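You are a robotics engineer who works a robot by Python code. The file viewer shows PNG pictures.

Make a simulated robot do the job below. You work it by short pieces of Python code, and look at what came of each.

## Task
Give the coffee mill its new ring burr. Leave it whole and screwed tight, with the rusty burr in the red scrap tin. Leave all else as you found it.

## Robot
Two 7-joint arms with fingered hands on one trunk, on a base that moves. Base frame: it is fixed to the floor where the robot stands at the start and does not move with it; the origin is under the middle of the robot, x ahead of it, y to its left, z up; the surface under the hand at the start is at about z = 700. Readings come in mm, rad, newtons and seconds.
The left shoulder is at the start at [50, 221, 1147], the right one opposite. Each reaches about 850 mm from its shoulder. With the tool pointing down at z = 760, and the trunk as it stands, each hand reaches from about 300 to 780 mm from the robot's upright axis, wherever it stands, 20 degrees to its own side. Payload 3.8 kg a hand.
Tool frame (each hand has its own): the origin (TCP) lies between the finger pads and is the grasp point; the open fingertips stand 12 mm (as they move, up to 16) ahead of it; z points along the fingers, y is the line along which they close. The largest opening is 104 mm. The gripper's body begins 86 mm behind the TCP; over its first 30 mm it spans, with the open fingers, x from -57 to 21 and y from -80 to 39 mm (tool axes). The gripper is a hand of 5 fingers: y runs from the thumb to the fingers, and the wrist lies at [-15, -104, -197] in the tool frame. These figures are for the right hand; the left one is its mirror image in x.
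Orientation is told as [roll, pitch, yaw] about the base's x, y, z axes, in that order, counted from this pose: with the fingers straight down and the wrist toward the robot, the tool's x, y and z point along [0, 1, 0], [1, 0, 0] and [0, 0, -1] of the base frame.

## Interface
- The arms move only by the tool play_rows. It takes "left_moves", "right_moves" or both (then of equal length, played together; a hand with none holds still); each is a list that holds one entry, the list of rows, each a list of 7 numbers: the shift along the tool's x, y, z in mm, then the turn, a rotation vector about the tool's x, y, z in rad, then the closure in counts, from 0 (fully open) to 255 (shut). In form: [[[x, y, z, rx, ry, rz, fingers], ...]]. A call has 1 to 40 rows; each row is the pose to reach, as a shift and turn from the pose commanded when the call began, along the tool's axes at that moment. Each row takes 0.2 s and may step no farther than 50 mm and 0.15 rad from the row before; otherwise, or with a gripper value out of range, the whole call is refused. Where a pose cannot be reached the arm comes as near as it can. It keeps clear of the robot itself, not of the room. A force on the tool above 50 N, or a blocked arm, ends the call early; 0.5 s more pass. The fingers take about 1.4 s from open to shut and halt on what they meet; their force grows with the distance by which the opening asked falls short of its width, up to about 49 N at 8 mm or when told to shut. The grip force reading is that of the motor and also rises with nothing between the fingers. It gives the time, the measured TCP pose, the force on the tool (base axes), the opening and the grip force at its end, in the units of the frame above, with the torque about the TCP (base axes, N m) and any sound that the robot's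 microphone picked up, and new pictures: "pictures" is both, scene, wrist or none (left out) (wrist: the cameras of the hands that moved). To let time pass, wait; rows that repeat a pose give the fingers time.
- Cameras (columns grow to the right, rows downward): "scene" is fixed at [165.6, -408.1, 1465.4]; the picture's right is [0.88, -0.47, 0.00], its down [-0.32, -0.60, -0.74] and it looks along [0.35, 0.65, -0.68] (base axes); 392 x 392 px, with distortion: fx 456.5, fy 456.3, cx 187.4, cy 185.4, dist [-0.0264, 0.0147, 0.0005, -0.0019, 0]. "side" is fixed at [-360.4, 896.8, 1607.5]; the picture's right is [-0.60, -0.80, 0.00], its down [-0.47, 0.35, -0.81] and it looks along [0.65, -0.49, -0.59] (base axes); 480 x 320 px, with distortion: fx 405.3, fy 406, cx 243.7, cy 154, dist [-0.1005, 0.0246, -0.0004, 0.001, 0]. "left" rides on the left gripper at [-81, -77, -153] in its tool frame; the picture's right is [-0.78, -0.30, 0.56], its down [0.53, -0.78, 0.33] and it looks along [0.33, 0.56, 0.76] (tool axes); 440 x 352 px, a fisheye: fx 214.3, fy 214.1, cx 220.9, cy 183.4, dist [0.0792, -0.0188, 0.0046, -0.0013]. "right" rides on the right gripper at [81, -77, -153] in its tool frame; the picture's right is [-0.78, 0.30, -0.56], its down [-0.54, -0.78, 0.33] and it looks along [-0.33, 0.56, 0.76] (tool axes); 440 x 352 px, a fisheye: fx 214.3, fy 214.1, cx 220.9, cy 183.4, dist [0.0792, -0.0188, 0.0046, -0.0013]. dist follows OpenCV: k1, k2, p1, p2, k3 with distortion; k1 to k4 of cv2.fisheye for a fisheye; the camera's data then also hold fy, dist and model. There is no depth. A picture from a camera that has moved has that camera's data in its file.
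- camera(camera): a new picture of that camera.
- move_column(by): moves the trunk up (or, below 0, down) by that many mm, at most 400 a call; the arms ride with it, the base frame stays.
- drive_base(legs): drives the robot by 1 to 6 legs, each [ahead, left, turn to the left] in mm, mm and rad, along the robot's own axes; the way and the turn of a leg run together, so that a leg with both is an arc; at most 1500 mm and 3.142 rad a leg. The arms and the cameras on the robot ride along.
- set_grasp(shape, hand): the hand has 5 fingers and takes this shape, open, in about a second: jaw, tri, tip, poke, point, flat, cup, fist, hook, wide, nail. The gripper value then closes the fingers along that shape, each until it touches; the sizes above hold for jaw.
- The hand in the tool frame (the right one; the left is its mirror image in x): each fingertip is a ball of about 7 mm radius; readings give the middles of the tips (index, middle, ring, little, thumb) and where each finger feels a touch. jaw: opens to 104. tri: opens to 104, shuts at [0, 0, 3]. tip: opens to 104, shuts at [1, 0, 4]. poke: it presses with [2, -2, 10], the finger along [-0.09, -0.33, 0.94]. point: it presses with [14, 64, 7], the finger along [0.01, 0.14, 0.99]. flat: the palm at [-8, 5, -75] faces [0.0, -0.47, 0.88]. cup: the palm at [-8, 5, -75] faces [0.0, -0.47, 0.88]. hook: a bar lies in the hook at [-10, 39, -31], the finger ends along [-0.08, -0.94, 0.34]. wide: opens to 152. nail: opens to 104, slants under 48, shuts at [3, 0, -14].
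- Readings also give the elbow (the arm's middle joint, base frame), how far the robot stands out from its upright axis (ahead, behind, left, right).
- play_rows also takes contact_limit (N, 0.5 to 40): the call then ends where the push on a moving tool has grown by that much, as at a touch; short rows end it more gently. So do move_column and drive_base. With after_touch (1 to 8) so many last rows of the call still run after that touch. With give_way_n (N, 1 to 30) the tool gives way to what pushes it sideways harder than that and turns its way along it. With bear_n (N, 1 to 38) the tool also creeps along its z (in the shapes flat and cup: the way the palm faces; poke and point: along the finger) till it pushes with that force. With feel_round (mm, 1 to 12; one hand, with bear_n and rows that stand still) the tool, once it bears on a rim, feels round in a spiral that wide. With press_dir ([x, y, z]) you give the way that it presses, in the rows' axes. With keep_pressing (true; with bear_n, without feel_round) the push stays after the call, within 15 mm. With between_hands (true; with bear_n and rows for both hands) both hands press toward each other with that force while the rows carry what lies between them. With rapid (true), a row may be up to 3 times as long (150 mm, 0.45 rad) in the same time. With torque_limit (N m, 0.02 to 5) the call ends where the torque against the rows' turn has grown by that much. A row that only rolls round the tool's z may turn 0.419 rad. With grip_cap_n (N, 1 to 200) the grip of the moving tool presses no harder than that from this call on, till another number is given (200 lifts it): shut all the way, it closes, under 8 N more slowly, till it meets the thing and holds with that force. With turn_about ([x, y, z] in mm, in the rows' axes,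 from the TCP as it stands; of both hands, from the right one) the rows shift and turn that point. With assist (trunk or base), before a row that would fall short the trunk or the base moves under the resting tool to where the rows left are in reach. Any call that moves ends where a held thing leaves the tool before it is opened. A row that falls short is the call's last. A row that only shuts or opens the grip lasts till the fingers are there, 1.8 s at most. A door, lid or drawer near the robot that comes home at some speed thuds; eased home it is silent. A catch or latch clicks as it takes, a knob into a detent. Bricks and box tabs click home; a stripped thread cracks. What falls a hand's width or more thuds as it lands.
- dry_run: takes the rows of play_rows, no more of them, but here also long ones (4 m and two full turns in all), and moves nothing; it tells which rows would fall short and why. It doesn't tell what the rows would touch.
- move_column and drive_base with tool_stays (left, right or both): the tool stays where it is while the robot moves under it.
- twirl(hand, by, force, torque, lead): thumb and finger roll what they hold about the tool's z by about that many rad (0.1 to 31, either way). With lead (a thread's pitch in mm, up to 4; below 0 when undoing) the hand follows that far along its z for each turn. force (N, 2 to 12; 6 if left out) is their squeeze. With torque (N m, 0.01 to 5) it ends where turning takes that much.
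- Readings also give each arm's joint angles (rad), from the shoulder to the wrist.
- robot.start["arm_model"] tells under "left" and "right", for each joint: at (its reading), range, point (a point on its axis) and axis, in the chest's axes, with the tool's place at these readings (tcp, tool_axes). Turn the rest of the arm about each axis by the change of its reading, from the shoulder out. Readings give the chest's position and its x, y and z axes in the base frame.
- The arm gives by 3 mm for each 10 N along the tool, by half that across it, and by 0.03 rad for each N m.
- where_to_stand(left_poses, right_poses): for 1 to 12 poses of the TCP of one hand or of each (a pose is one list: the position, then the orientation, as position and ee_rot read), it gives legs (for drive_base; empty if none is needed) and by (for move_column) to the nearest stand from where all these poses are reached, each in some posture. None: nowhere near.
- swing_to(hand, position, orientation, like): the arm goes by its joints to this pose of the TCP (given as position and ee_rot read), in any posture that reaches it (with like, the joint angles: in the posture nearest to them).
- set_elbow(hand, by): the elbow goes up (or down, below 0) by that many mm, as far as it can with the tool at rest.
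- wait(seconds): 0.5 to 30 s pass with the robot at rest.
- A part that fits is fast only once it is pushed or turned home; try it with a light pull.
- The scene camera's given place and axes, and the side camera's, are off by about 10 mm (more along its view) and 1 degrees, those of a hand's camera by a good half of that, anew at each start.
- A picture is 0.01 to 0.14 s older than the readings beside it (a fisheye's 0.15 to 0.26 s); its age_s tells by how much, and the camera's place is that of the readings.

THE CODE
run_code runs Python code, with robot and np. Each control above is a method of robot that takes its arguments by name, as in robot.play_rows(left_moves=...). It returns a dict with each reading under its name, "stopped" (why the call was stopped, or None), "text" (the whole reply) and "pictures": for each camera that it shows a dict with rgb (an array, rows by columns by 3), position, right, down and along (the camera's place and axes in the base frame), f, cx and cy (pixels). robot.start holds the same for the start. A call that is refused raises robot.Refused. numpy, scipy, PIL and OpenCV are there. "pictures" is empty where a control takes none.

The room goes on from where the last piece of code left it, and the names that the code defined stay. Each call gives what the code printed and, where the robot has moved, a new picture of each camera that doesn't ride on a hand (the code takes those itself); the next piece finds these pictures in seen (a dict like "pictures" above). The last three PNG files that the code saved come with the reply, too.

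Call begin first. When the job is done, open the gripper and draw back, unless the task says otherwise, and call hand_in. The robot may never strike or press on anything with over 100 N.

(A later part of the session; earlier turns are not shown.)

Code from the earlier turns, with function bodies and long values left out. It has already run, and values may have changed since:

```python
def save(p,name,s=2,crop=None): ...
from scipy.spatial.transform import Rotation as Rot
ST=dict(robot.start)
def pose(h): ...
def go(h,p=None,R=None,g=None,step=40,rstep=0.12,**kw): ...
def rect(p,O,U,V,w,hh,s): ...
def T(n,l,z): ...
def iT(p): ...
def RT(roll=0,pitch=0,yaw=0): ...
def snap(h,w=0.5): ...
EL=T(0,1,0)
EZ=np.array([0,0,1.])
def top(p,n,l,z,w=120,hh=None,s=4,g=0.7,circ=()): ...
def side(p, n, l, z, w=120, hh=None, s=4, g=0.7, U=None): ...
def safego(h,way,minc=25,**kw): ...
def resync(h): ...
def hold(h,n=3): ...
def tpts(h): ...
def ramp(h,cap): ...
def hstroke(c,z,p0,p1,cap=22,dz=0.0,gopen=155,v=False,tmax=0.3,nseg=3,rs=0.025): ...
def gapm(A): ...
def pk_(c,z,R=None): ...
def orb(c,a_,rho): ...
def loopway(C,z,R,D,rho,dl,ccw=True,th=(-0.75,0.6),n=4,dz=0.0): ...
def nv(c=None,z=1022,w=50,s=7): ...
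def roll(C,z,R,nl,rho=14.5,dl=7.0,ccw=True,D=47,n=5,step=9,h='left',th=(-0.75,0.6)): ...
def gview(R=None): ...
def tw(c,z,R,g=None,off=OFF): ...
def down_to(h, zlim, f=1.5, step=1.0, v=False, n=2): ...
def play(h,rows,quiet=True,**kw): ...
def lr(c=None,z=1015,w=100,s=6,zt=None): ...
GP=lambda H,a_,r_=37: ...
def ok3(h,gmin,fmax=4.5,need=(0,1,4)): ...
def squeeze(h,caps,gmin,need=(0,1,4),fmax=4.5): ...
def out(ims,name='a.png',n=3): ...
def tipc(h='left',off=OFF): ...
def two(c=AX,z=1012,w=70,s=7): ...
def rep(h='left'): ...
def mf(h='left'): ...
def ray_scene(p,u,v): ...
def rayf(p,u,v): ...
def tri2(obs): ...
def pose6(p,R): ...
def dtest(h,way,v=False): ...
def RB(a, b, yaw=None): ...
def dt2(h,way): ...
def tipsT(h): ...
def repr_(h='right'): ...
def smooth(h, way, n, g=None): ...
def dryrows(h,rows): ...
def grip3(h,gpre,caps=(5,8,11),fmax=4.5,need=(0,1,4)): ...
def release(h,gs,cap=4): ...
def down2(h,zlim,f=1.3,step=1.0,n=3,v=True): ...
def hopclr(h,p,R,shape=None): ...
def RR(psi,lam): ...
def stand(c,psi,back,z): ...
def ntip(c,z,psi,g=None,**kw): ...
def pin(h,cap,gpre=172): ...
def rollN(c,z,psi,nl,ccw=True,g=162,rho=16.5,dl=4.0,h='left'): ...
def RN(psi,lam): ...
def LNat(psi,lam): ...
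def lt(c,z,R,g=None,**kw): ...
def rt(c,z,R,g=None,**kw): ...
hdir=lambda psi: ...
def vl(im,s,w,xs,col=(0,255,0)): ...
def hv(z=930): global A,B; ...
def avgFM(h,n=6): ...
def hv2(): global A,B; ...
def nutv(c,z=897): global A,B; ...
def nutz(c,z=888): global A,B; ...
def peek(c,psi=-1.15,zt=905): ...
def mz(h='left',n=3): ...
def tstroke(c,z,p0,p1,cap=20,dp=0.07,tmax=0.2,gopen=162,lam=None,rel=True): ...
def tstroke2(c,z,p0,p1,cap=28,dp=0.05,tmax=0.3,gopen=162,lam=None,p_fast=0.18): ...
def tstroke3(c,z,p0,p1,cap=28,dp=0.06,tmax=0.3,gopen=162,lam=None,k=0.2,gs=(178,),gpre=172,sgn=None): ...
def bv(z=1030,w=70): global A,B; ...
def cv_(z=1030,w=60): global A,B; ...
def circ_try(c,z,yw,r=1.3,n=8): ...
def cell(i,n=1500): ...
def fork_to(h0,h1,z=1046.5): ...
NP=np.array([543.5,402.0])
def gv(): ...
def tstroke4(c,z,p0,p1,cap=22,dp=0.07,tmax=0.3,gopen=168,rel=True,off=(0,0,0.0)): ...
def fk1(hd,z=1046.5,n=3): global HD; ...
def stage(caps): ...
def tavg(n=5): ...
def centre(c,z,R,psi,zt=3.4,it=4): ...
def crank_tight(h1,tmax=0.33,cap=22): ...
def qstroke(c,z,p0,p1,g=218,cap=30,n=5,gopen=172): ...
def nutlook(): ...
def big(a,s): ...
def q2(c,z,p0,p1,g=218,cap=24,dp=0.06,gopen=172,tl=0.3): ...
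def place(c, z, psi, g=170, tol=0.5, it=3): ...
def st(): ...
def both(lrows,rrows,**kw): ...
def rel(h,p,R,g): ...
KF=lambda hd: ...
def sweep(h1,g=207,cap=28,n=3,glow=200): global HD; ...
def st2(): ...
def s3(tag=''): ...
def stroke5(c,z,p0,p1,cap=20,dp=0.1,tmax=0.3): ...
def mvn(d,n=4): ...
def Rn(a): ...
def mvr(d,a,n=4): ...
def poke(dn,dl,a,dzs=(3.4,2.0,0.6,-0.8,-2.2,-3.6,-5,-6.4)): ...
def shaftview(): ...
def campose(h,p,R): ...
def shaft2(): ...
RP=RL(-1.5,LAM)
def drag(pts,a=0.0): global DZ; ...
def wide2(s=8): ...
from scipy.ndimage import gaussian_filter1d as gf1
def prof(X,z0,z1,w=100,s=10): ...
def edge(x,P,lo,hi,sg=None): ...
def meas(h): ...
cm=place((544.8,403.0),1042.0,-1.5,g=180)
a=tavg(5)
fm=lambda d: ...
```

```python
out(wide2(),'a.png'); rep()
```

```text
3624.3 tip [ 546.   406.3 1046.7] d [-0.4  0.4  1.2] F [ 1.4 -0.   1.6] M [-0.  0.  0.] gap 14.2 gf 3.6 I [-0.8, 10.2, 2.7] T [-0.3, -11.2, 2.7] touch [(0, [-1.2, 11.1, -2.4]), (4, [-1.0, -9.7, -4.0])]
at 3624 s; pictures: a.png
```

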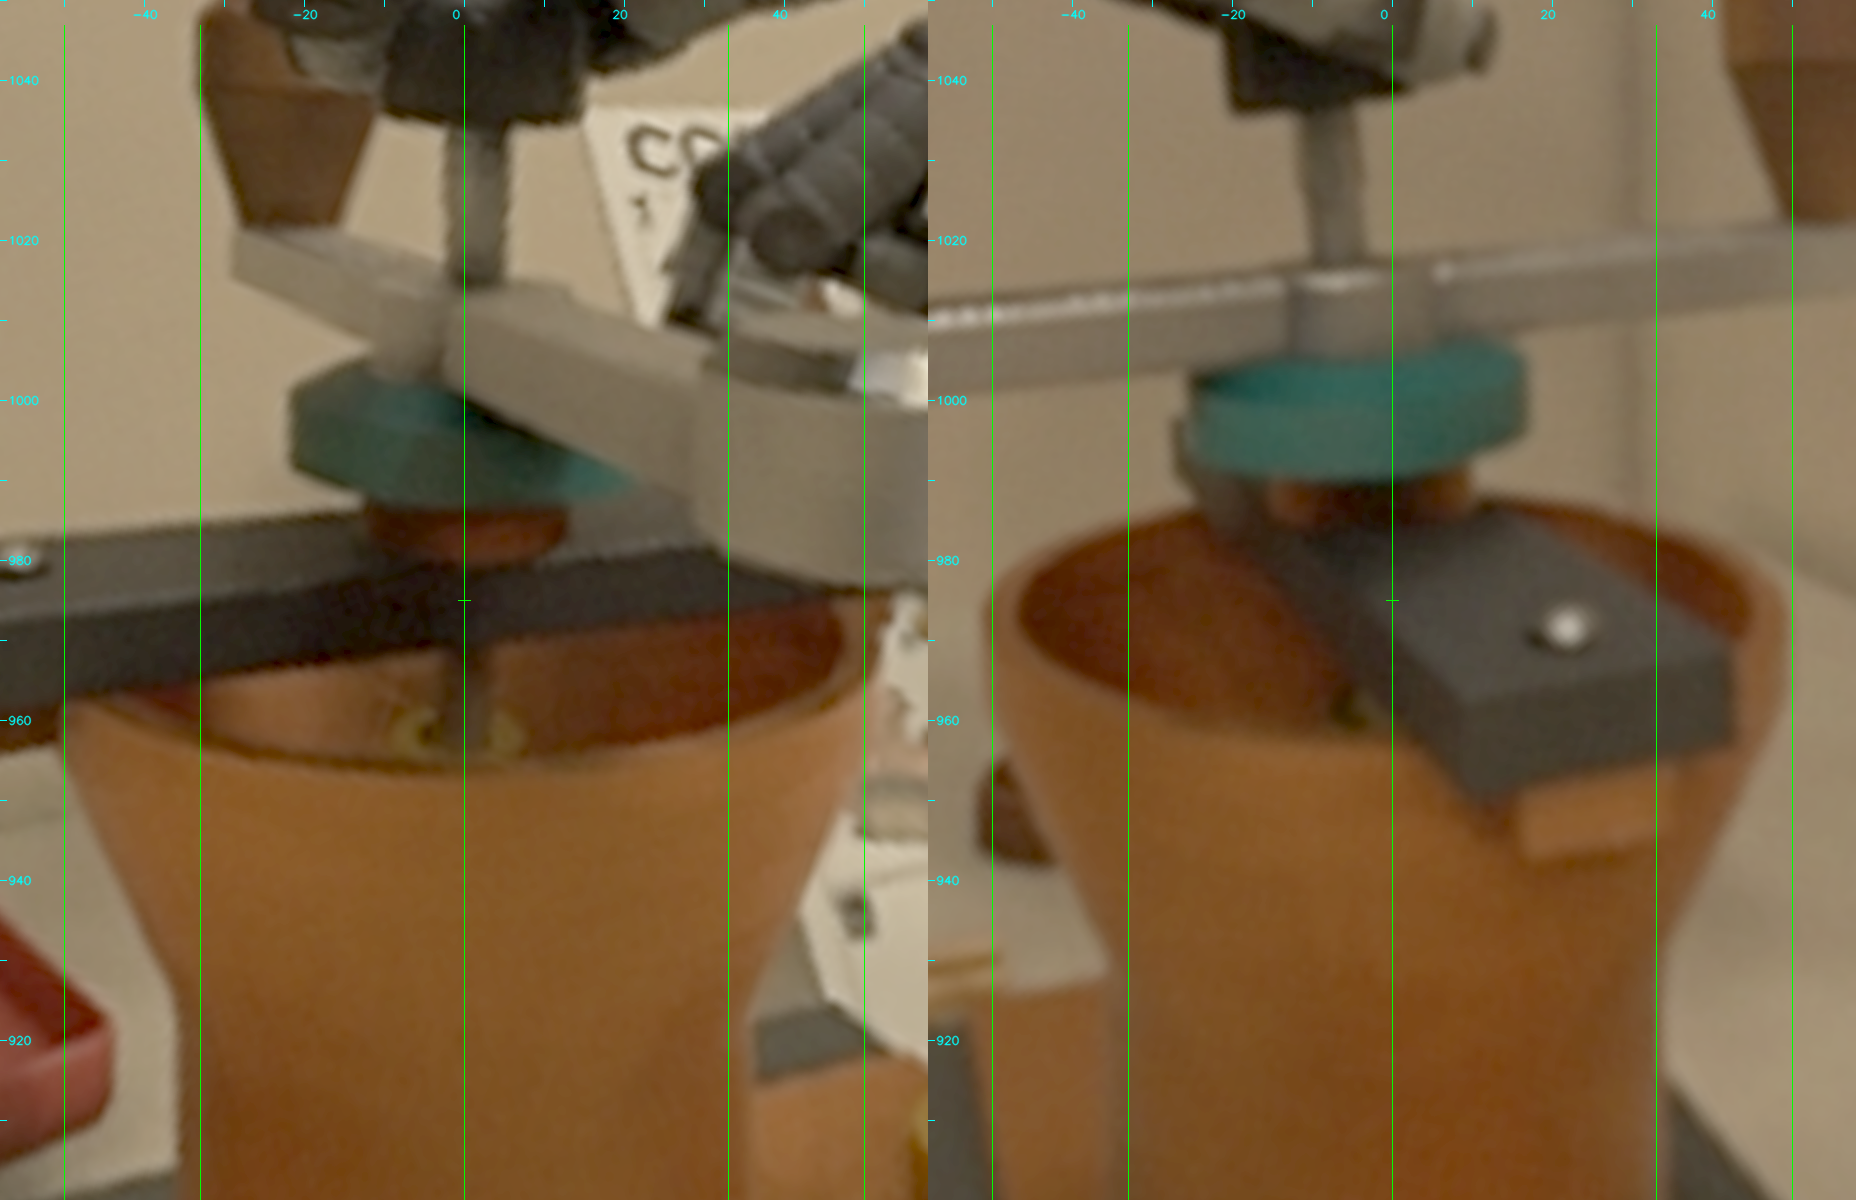

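```python
play('left',[[0,0,0,0,0,0,150]]); hold('left',1); resync('left')
go('left',*tw((540,405),1075,RP)[:2],150,step=8,contact_limit=2); 
go('left',*tw((440,400),1075,RP)[:2],150,step=20); 
go('left',*tw((430,400),1050,RP)[:2],150,step=15); hold('left',3); resync('left'); rep()
def wide3(s=7,z=1000,w=130,hh=130,xs=(-35,0,35)):
    return [vl(side(snap(h,0),*NP,z,w,hh,s,g=0.55),s,w,xs) for h in ('left','right')]
out(wide3(),'a.png')
A=snap('left',0); save(A,'b.png',2)
```

```text
3631.1 tip [ 429.3  398.2 1047.8] d [0. 0. 0.] F [-1.1  0.4  0.4] M [-0. -0. -0.] gap 42.2 gf 0.1 I [0.0, 28.3, 3.5] T [0.0, -29.2, 3.5] touch []
at 3631 s; pictures: scene, side, a.png, b.png
```

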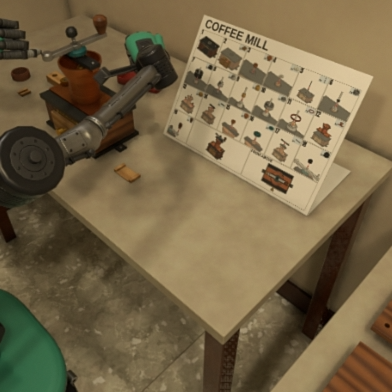

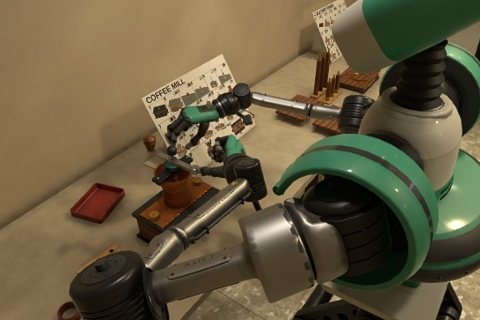

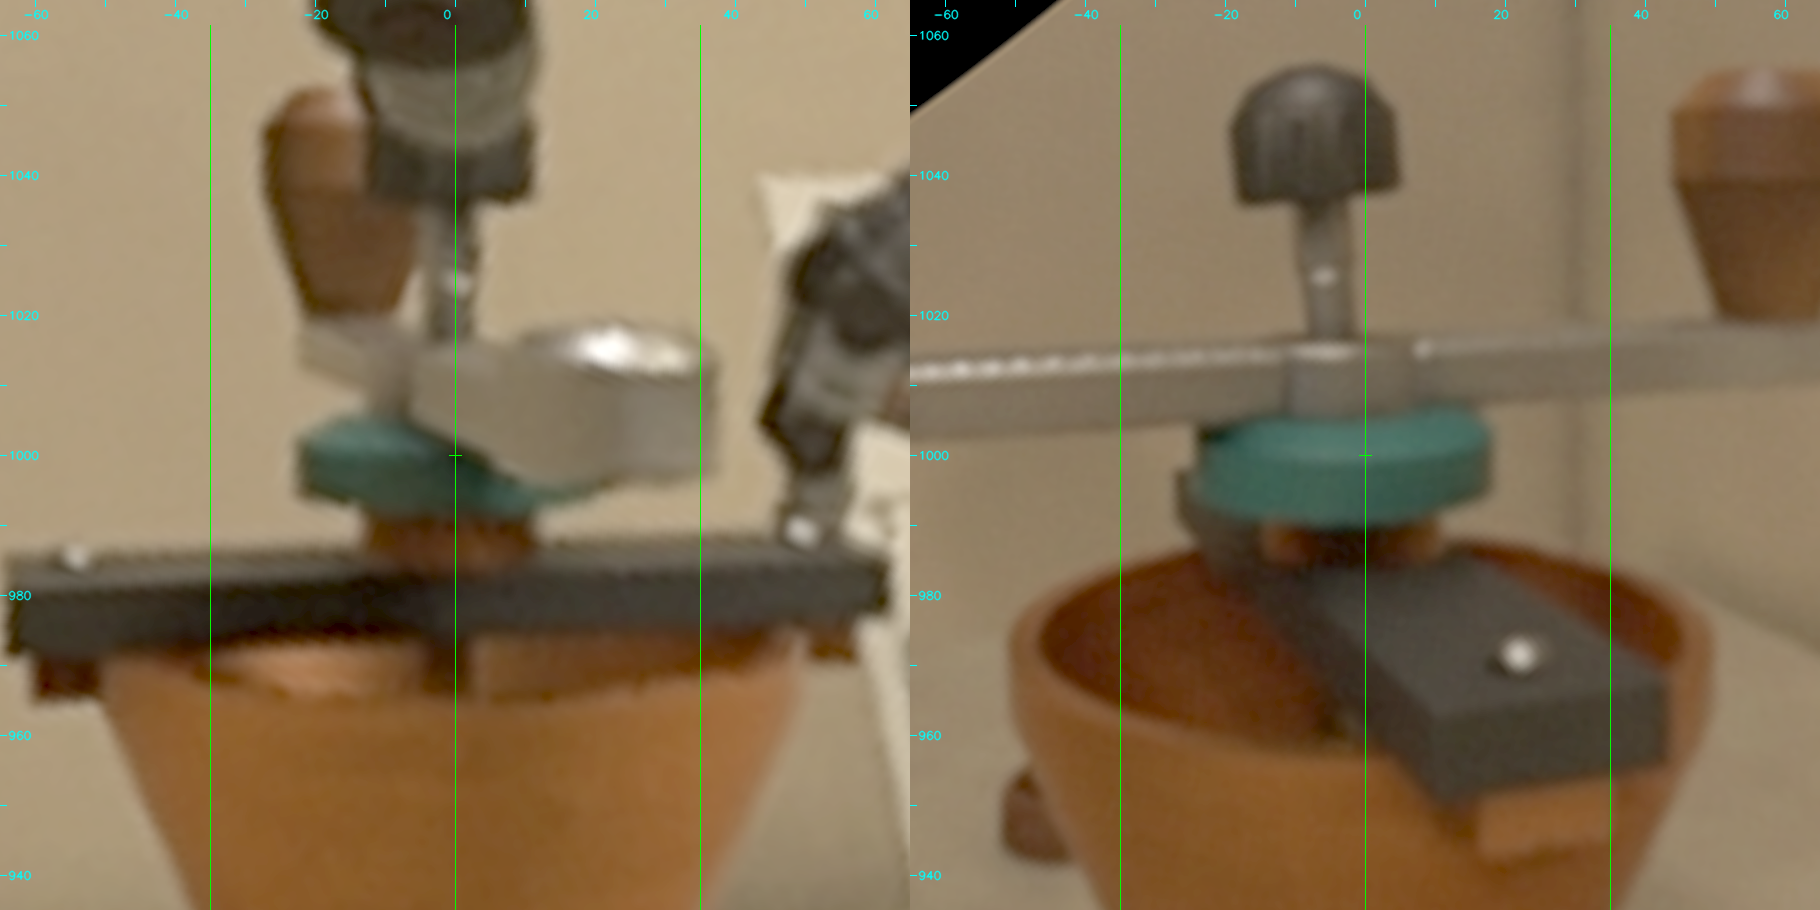

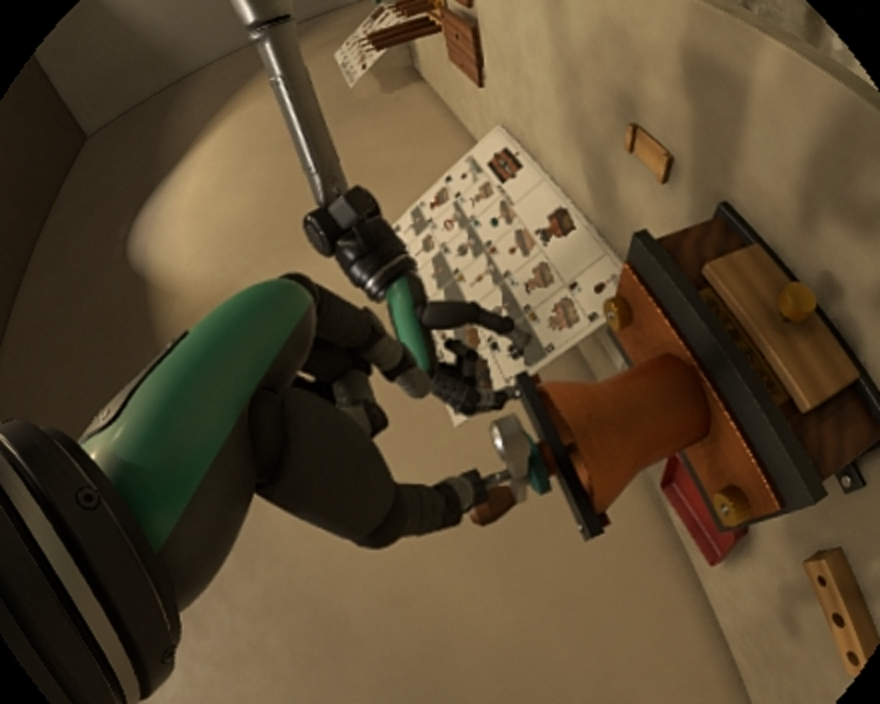

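```python
def Rl(b): return Rot.from_rotvec(EL*b).as_matrix()
resync('right')
RV=lambda yaw,b=0.,a=0.: Rn(a)@Rl(b)@RT(0,0,yaw)
OT=np.array([0,1.25,3.5])
def rpos(c,z,R): return T(c[0],c[1],z)-R@OT
R1=RV(1.5,-0.088)
r=safego('right',[(T(620,285,1040),RT(-0.05,-0.3,1.2),None),(T(600,300,1106),RT(0,0,1.3),None),(rpos((531,403),1106,R1),R1,160)],minc=12,step=25)
hold('right',3); resync('right'); repr_('right')
A=snap('left',0); B=snap('right',0)
out([vl(side(A,*NP,1050,130,130,6,g=0.55),6,130,(0,)),top(B,536.8,403,1045,130,130,6,circ=(12,))],'a.png')
```

```text
clear hand 25 crank arm 131 sheet3 ikerr 0.0
3634.5 tcp [ 530.5  402.2 1110.2] d [0. 0. 0.] mF [ 0.1  0.4 -0.3] M [-0.01, 0.0, -0.03] gap 38.3 gf 0.1 tips [[8.7, 26.0, 4.1], [-7.8, 27.4, 4.2], [-0.1, -27.1, 2.7]] 
     touch []
at 3635 s; pictures: scene, side, a.png
```

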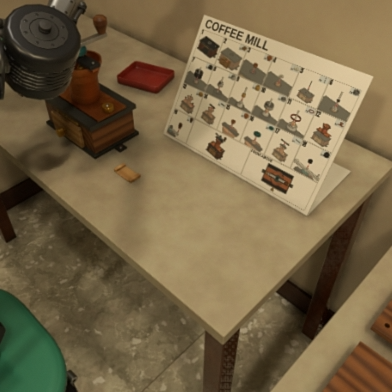

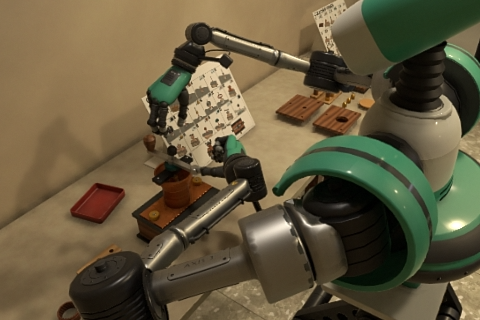

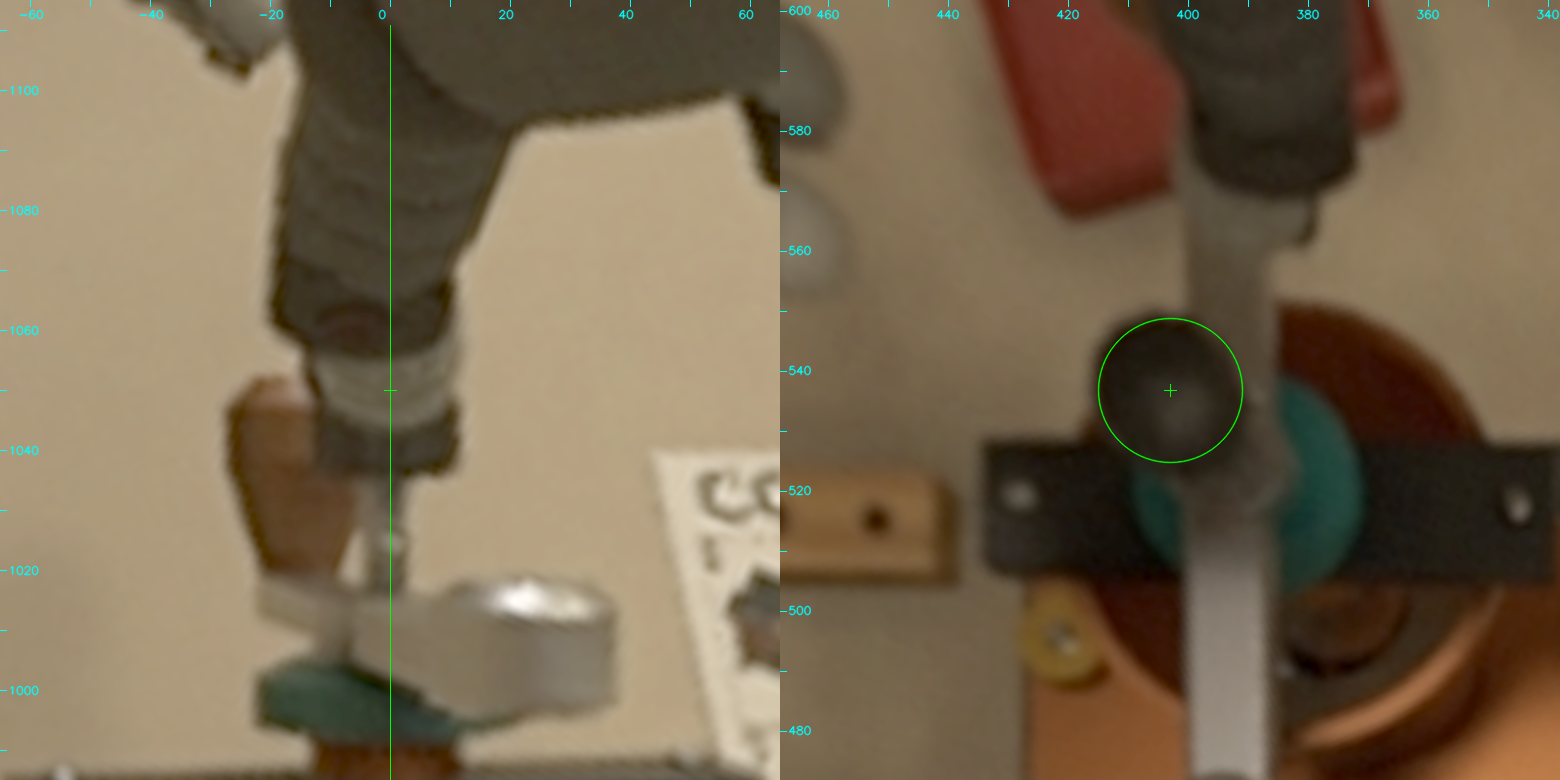

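```python
go('left',*tw((425,428),1052,RP)[:2],100,step=15); hold('left',1)
def placeR(c,z,R,g=None,it=3,tol=0.7,step=5):
    tgt=T(c[0],c[1],z); cm=tgt.copy()
    for k in range(it):
        go('right',cm-R@OT,R,g,step=step,rstep=0.06); hold('right',2)
        p,Rm=pose('right'); e=tgt-(p+Rm@OT)
        if np.linalg.norm(e)<tol: break
        cm=cm+e*0.8
    return iT(cm)
def rc():
    p,R=pose('right'); return iT(p+R@OT)
r=go('right',rpos((535.6,403.3),1058,R1),R1,160,step=15); 
r=go('right',rpos((536.8,403.3),1043,R1),R1,160,step=5,contact_limit=2.5); hold('right',2); repr_('right')
cr=placeR((537,403.3),1042.3,R1); print(cr,rc())
print(grip3('right',185,caps=(4,6,9),fmax=4))
A=snap('left',0); B=snap('right',0)
out([vl(side(A,*NP,1005,110,130,7,g=0.55),7,110,(-35,0,35)),top(B,*NP,900,110,110,8,g=0.5,circ=(12,25))],'a.png')
```

```text
3638.9 tcp [ 535.5  400.8 1046.2] d [-0.9 -1.2 -0.3] mF [-0.1 -0.2 -0.3] M [-0.01, 0.04, -0.02] gap 38.3 gf 0.0 tips [[8.7, 26.0, 4.1], [-7.8, 27.4, 4.2], [-0.1, -27.1, 2.7]] 
     touch [] 
[ 537.7  405.2 1041.8] [ 536.4  402.7 1044. ]
3648.1 tcp [ 535.9  401.5 1047.5] d [-0.9 -1.9  0.9] mF [-0.3 -0.1 -0.3] M [0.01, 0.01, 0.01] gap 16.5 gf 5.8 tips [[9.2, 14.0, 4.3], [-8.8, 14.8, 4.4], [0.4, -16.9, 3.1]] 
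     touch [(0, [7.6, 9.7, 4.3]), (1, [-6.2, 10.8, 3.3]), (4, [-1.4, -11.4, 2.9])] 
True
at 3648 s; pictures: scene, side, a.png
```

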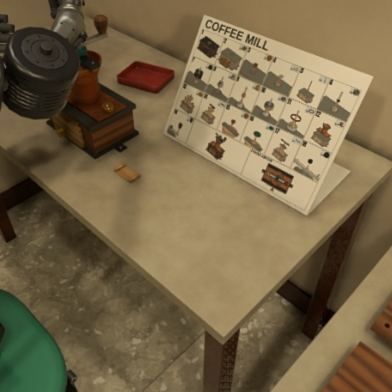

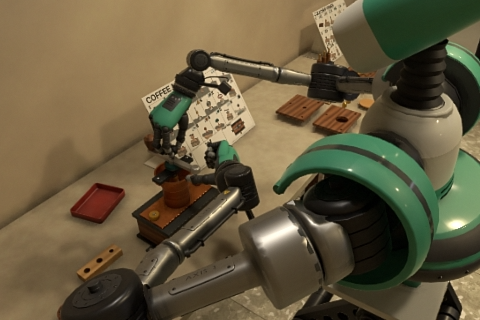

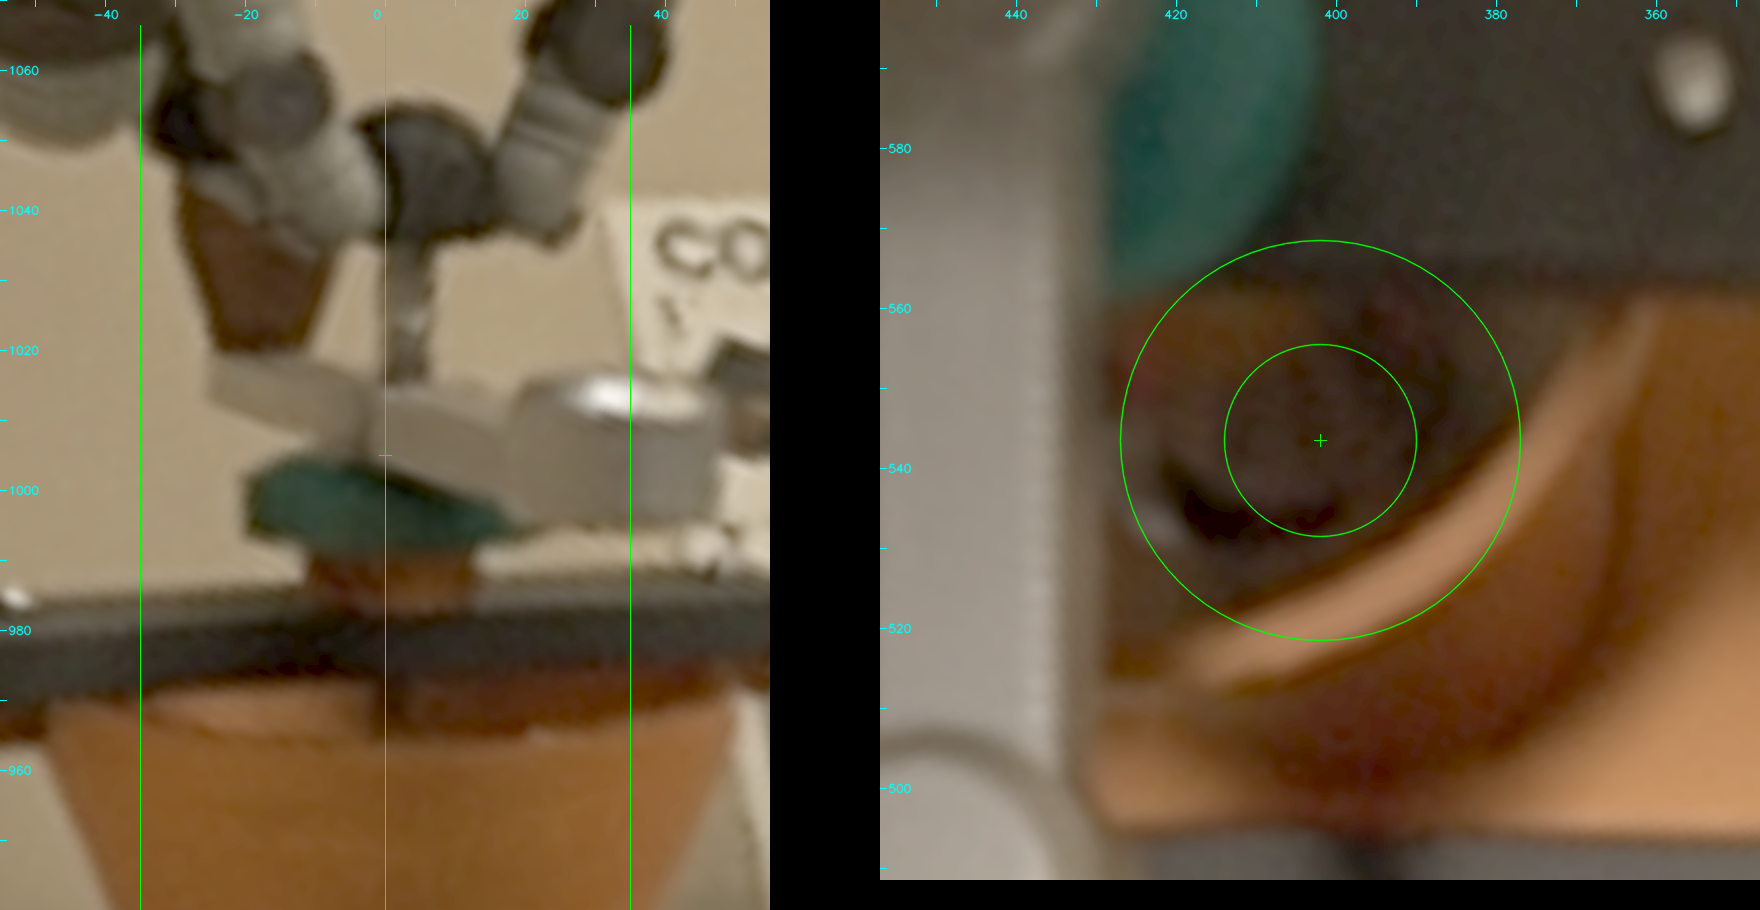

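```python
def mvR(d,b,a,n=3,yaw=1.5,step=1.5):
    R=RV(yaw,b,a); go('right',T(*(cr+np.array(d,float)))-R@OT,R,step=step,rstep=0.015); hold('right',n); t=tpts('right'); F=mf('right')
    print(np.round(d,1).tolist(),round(b,3),round(a,3),rc().round(1),F,t[0],t[1],t[4]); return all(t[k] is not None for k in (0,1,4)) and np.linalg.norm(F)<6
play('right',[[0,0,0,0,0,0,255]]*2,grip_cap_n=11)
ok=mvR((0,0,1.5),-0.088,0) and mvR((0,0,3.0),-0.088,0) and mvR((3.6,0.4,3.6),-0.044,-0.01) and mvR((7.2,0.8,3.8),0.0,-0.02)
def leftview(s=8): 
    A=snap('left',0); return vl(side(A,*NP,985,110,140,s,g=0.55),s,110,(-35,0,35))
print(fm(meas('left')))
out([leftview()],'a.png')
```

```text
[0.0, 0.0, 1.5] -0.088 0 [ 536.8  403.4 1042.8] [-0.  -0.   0.1] [7.4, 10.0, 3.6] [-6.0, 10.6, 4.2] [-1.0, -11.9, 2.6]
[0.0, 0.0, 3.0] -0.088 0 [ 536.4  404.9 1044.8] [ 0.6  0.2 -1.4] [7.3, 10.1, 4.3] [-5.5, 10.9, 3.9] [-0.5, -11.7, 2.9]
[3.6, 0.4, 3.6] -0.044 -0.01 [ 540.   403.4 1044.9] [ 0.   0.2 -2.2] [7.3, 10.3, 3.3] [-5.9, 10.9, 4.0] [-0.1, -12.8, 2.7]
[7.2, 0.8, 3.8] 0.0 -0.02 [ 545.1  403.9 1045.9] [-0.7  0.1 -1.7] [7.7, 9.7, 4.2] [-5.8, 11.1, 3.0] [-1.0, -12.0, 2.5]
{'hop': -0.4, 'z1030': -0.2, 'z1020': 0.2, 'z966': 0.2, 'foot': 0.8}
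at 3656 s; pictures: scene, side, a.png
```

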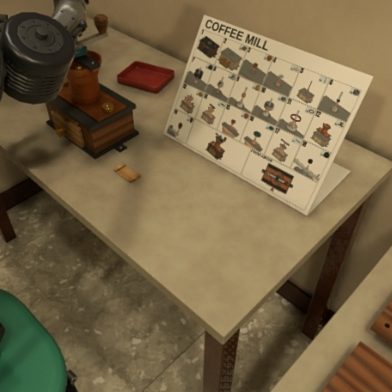

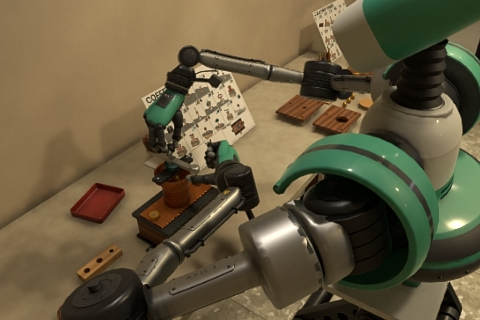

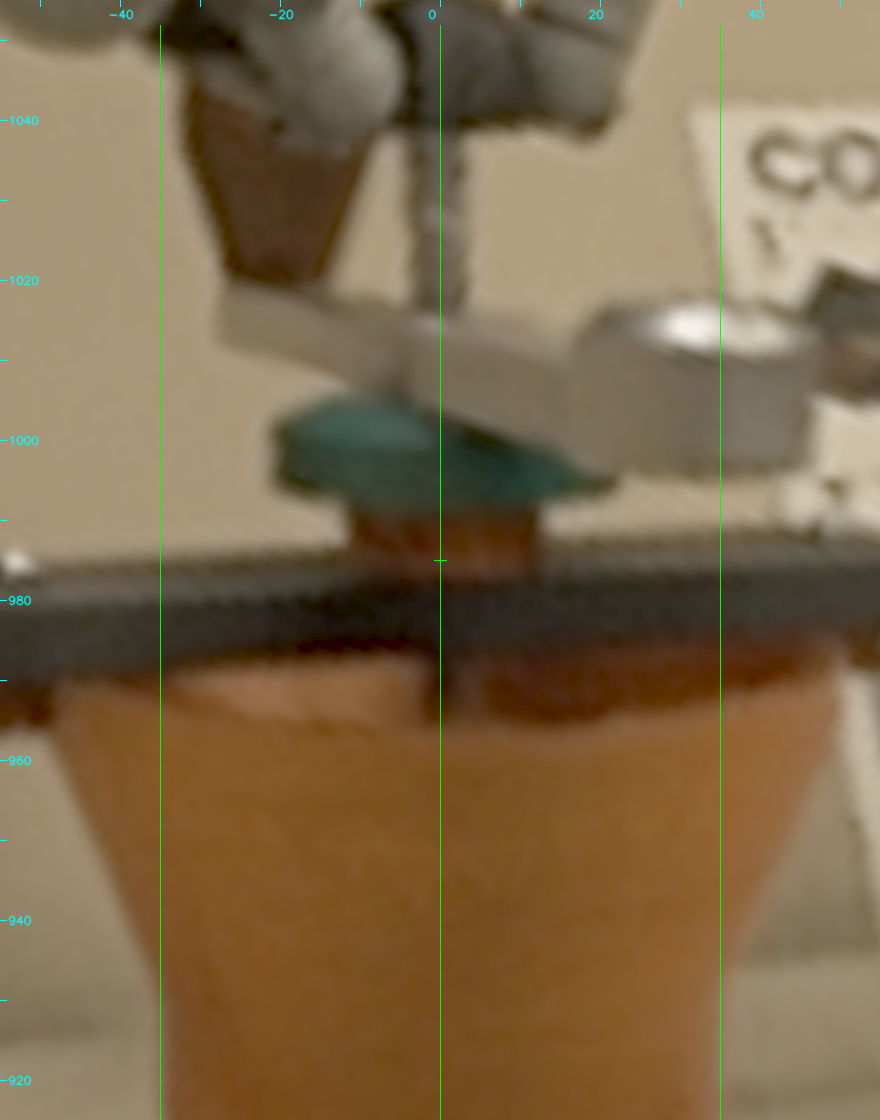

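```python
def pokeR(dn,dl,b,a,top=3.8):
    if not mvR((dn,dl,top),b,a,n=1): return None
    for dz in (top-1.6,top-3.2,top-4.8,top-6.4):
        if not mvR((dn,dl,dz),b,a,n=2): return None
        if mf('right')[2]>0.2: break
    else: return True
    mvR((dn,dl,top),b,a,n=1); return False
for (dn,dl,b,a) in [(6.0,0.4,0.0,-0.012),(6.0,0.4,0.014,-0.012),(6.0,0.4,-0.014,-0.012)]:
    res=pokeR(dn,dl,b,a); print('->',res)
    if res is not False: break
out([leftview()],'a.png')
```

```text
[6.0, 0.4, 3.8] 0.0 -0.012 [ 542.8  403.6 1045.8] [-0.8 -0.1 -2.4] [6.9, 10.4, 4.4] [-5.7, 10.5, 4.7] [-1.6, -12.0, 2.4]
[6.0, 0.4, 2.2] 0.0 -0.012 [ 544.5  403.9 1044. ] [-0.4 -0.3 -2.5] [7.0, 10.2, 3.6] [-7.6, 12.0, 3.4] [-0.9, -12.7, 2.6]
[6.0, 0.4, 0.6] 0.0 -0.012 [ 543.7  403.7 1043.3] [0.1 0.4 2. ] [7.8, 10.3, 3.9] [-7.2, 11.4, 2.7] [-0.2, -11.1, 1.7]
[6.0, 0.4, 3.8] 0.0 -0.012 [ 543.3  403.7 1044.9] [-0.  -0.1 -2.8] [7.2, 11.0, 3.4] [-7.2, 10.7, 3.1] [-1.1, -12.1, 1.9]
-> False
[6.0, 0.4, 3.8] 0.014 -0.012 [ 542.3  404.  1043.6] [ 0.5  0.2 -2.7] [7.1, 9.6, 4.0] [-6.0, 11.0, 3.7] [-0.6, -11.9, 2.7]
[6.0, 0.4, 2.2] 0.014 -0.012 [ 543.6  405.  1043.4] [-0.7 -0.1 -2.3] [6.7, 10.1, 3.6] [-6.0, 11.8, 3.1] [-1.3, -11.8, 2.8]
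[6.0, 0.4, 0.6] 0.014 -0.012 [ 543.   404.2 1042.6] [ 0.4 -0.2 -2. ] [7.7, 10.9, 4.1] [-5.8, 10.4, 2.9] [-1.2, -11.3, 2.3]
[6.0, 0.4, -1.0] 0.014 -0.012 [ 543.1  404.4 1041.2] [-0.1 -0.4 -2. ] [6.8, 10.6, 4.1] [-6.8, 10.6, 4.2] [-0.7, -12.2, 3.7]
[6.0, 0.4, -2.6] 0.014 -0.012 [ 543.1  403.7 1038.3] [-0.9  0.1 -1.6] [7.3, 10.0, 4.0] [-6.7, 11.8, 4.0] [-0.3, -12.2, 2.9]
-> True
at 3667 s; pictures: scene, side, a.png
```

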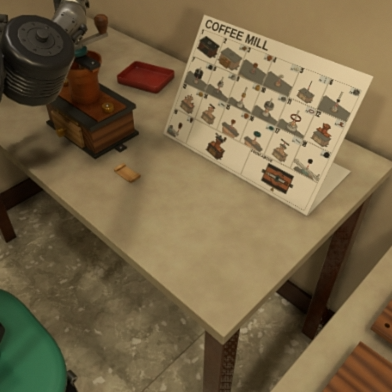

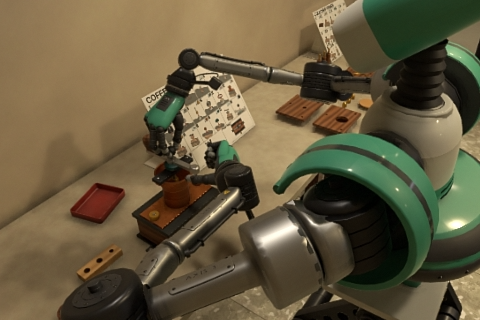

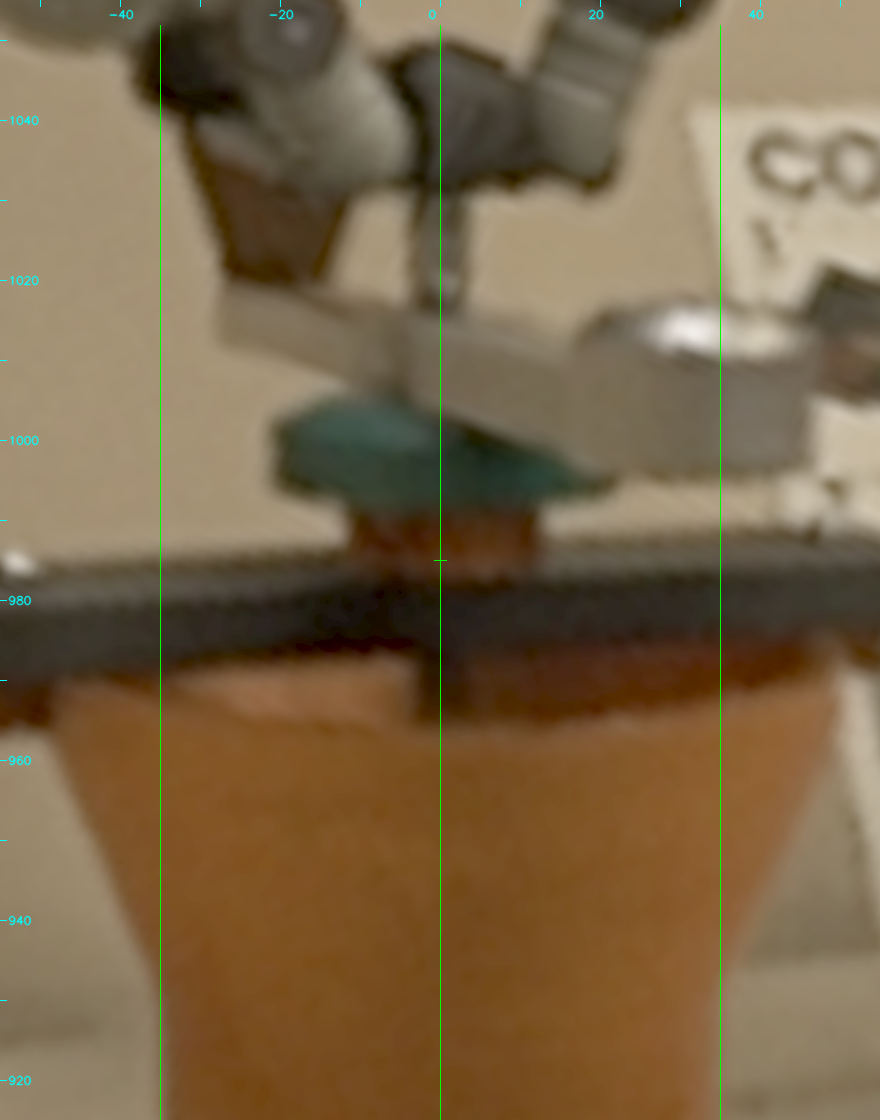

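```python
DZ=-2.6; YW=1.5
def lower(lim=-21.5):
    global DZ
    while DZ>lim:
        DZ-=1.3
        if not mvR((6.0,0.4,DZ),0.012,-0.012,n=2,yaw=YW): return None
        if mf('right')[2]>-0.3: return False
    return True
res=lower(); print(res,DZ)
out([leftview()],'a.png')
```

```text
[6.0, 0.4, -3.9] 0.012 -0.012 [ 542.5  405.1 1037.7] [-0.2 -0.2 -2.7] [6.7, 10.1, 4.3] [-5.7, 12.3, 7.1] [-1.1, -10.5, 1.7]
[6.0, 0.4, -5.2] 0.012 -0.012 [ 543.2  403.4 1035. ] [-0.1  0.3 -2.7] [6.6, 9.8, 4.2] [-5.3, 12.2, 6.9] [0.3, -11.7, 2.0]
[6.0, 0.4, -6.5] 0.012 -0.012 [ 543.8  403.3 1034.6] [ 0.1 -0.1 -2.3] [6.8, 9.6, 3.3] [-4.6, 12.1, 6.7] [0.0, -12.2, 1.9]
[6.0, 0.4, -7.8] 0.012 -0.012 [ 542.4  403.7 1032.1] [-0.4 -0.4 -2.1] [7.1, 10.6, 4.0] [-5.6, 11.5, 7.8] [-0.8, -12.4, 1.6]
[6.0, 0.4, -9.1] 0.012 -0.012 [ 542.4  402.8 1030.9] [ 0.5 -0.7 -2.1] [7.3, 10.0, 4.7] [-5.6, 10.8, 6.1] [-0.9, -11.8, 3.1]
[6.0, 0.4, -10.4] 0.012 -0.012 [ 542.3  402.9 1030.9] [ 0.3 -1.3 -2.3] [7.7, 9.7, 3.6] [-6.0, 11.9, 7.5] [-0.9, -12.3, 3.3]
[6.0, 0.4, -11.7] 0.012 -0.012 [ 543.1  403.7 1028.6] [ 0.  -0.2 -2.4] [7.2, 10.2, 4.1] [-6.0, 12.6, 7.2] [-1.0, -11.9, 1.8]
[6.0, 0.4, -13.0] 0.012 -0.012 [ 542.3  404.2 1028.5] [-0.6  0.4 -2.2] [7.7, 10.2, 4.1] [-6.0, 12.4, 7.0] [-0.2, -12.5, 2.4]
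[6.0, 0.4, -14.3] 0.012 -0.012 [ 543.3  404.2 1027.1] [ 0.3 -0.1 -2.3] [6.6, 10.0, 4.2] [-4.7, 10.9, 6.8] [0.2, -12.2, 1.5]
[6.0, 0.4, -15.6] 0.012 -0.012 [ 542.6  404.8 1026.6] [ 0.4  0.1 -1.9] [6.8, 10.3, 3.8] [-4.5, 11.1, 7.1] [0.7, -11.6, 2.5]
[6.0, 0.4, -16.9] 0.012 -0.012 [ 543.2  403.4 1024.3] [ 0.5  1.1 -2. ] [6.7, 10.0, 4.6] [-5.8, 10.7, 7.2] [-0.2, -11.3, 2.5]
[6.0, 0.4, -18.2] 0.012 -0.012 [ 543.4  403.4 1023.8] [-0.3  0.6 -0.6] [7.9, 10.3, 4.1] [-6.1, 11.1, 6.3] [-0.8, -12.5, 2.3]
[6.0, 0.4, -19.5] 0.012 -0.012 [ 541.9  404.5 1025.3] [-0.2 -0.2  3.5] [7.5, 9.2, 3.6] [-7.8, 9.8, 4.2] [-0.9, -11.3, 2.5]
False -19.500000000000004
at 3682 s; pictures: scene, side, a.png
```

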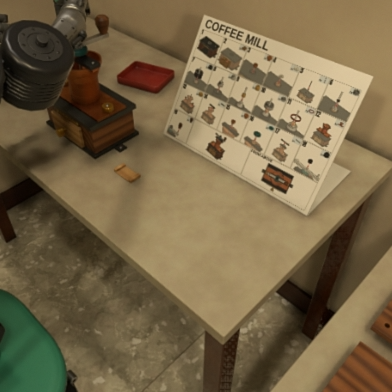

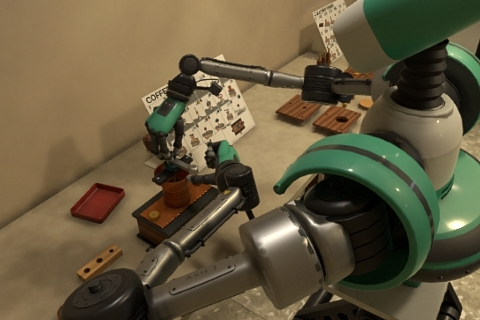

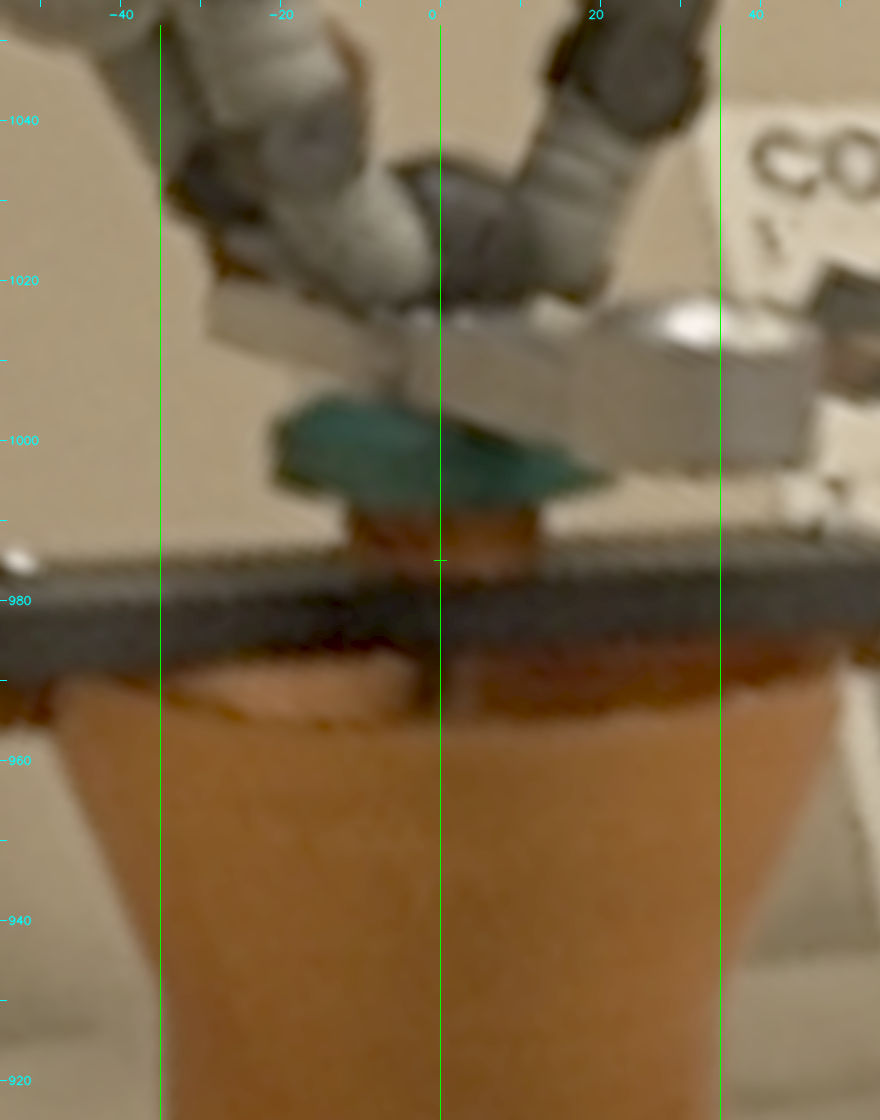

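```python
mvR((6.0,0.4,-18.6),0.006,-0.006,n=2,yaw=YW)
B=snap('right',0); A=snap('left',0)
print(iT(A['position']),iT(B['position']))
out([top(B,480,400,1021,100,100,8,g=0.6,circ=(11,)),vl(side(A,475,397,1013,70,70,10,g=0.6),10,70,(0,))],'a.png')
```

```text
[6.0, 0.4, -18.6] 0.006 -0.006 [ 542.9  403.8 1026.9] [-0.5 -0.5  5.7] [8.2, 6.5, 4.3] [-9.6, 12.2, 6.4] [0.4, -9.9, 3.2]
[ 243.5  497.9 1038.8] [ 452.7  337.5 1178.8]
at 3686 s; pictures: scene, side, a.png
```

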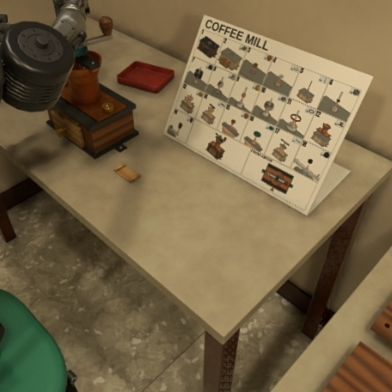

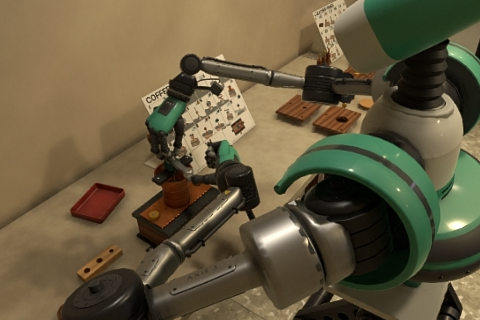

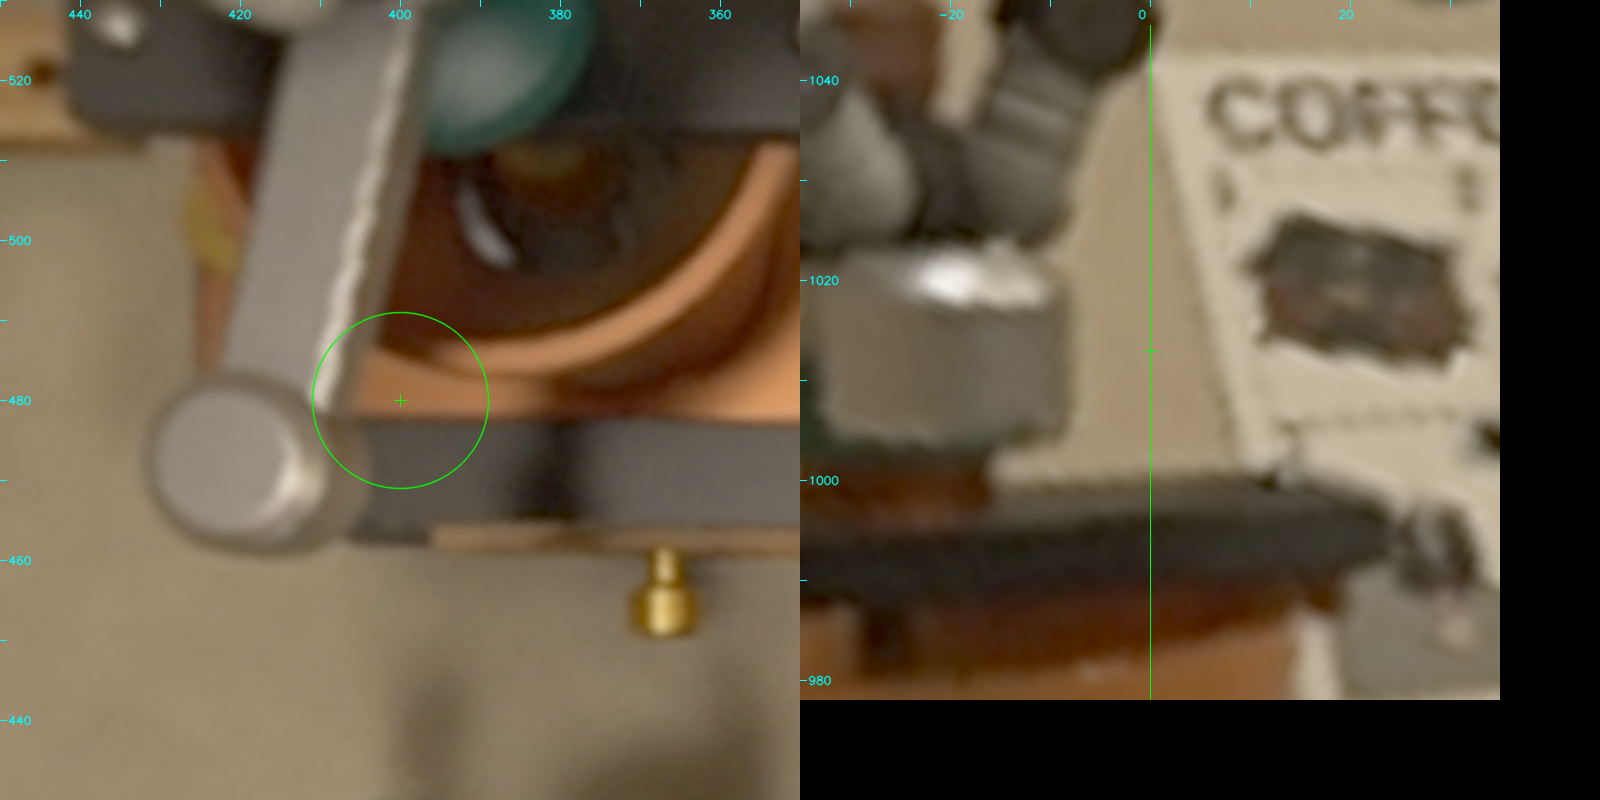

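```python
hold('right',2); repr_('right')
B=snap('right',0); A=snap('left',0)
out([top(B,*NP,1025,80,80,10,g=0.6,circ=(12,)),vl(side(A,*NP,1025,80,80,10,g=0.6),10,80,(0,))],'a.png')
```

```text
3688.2 tcp [ 539.   407.1 1027.9] d [-4.7  2.7  1.2] mF [-7.7  8.2  3.2] M [0.38, 0.58, 0.03] gap 5.2 gf 11.3 tips [[9.5, 8.6, 4.2], [-9.6, 6.4, 3.6], [4.9, 3.7, -2.9]] 
     touch [(1, [-5.7, 5.0, 9.5])]
at 3688 s; pictures: scene, side, a.png
```

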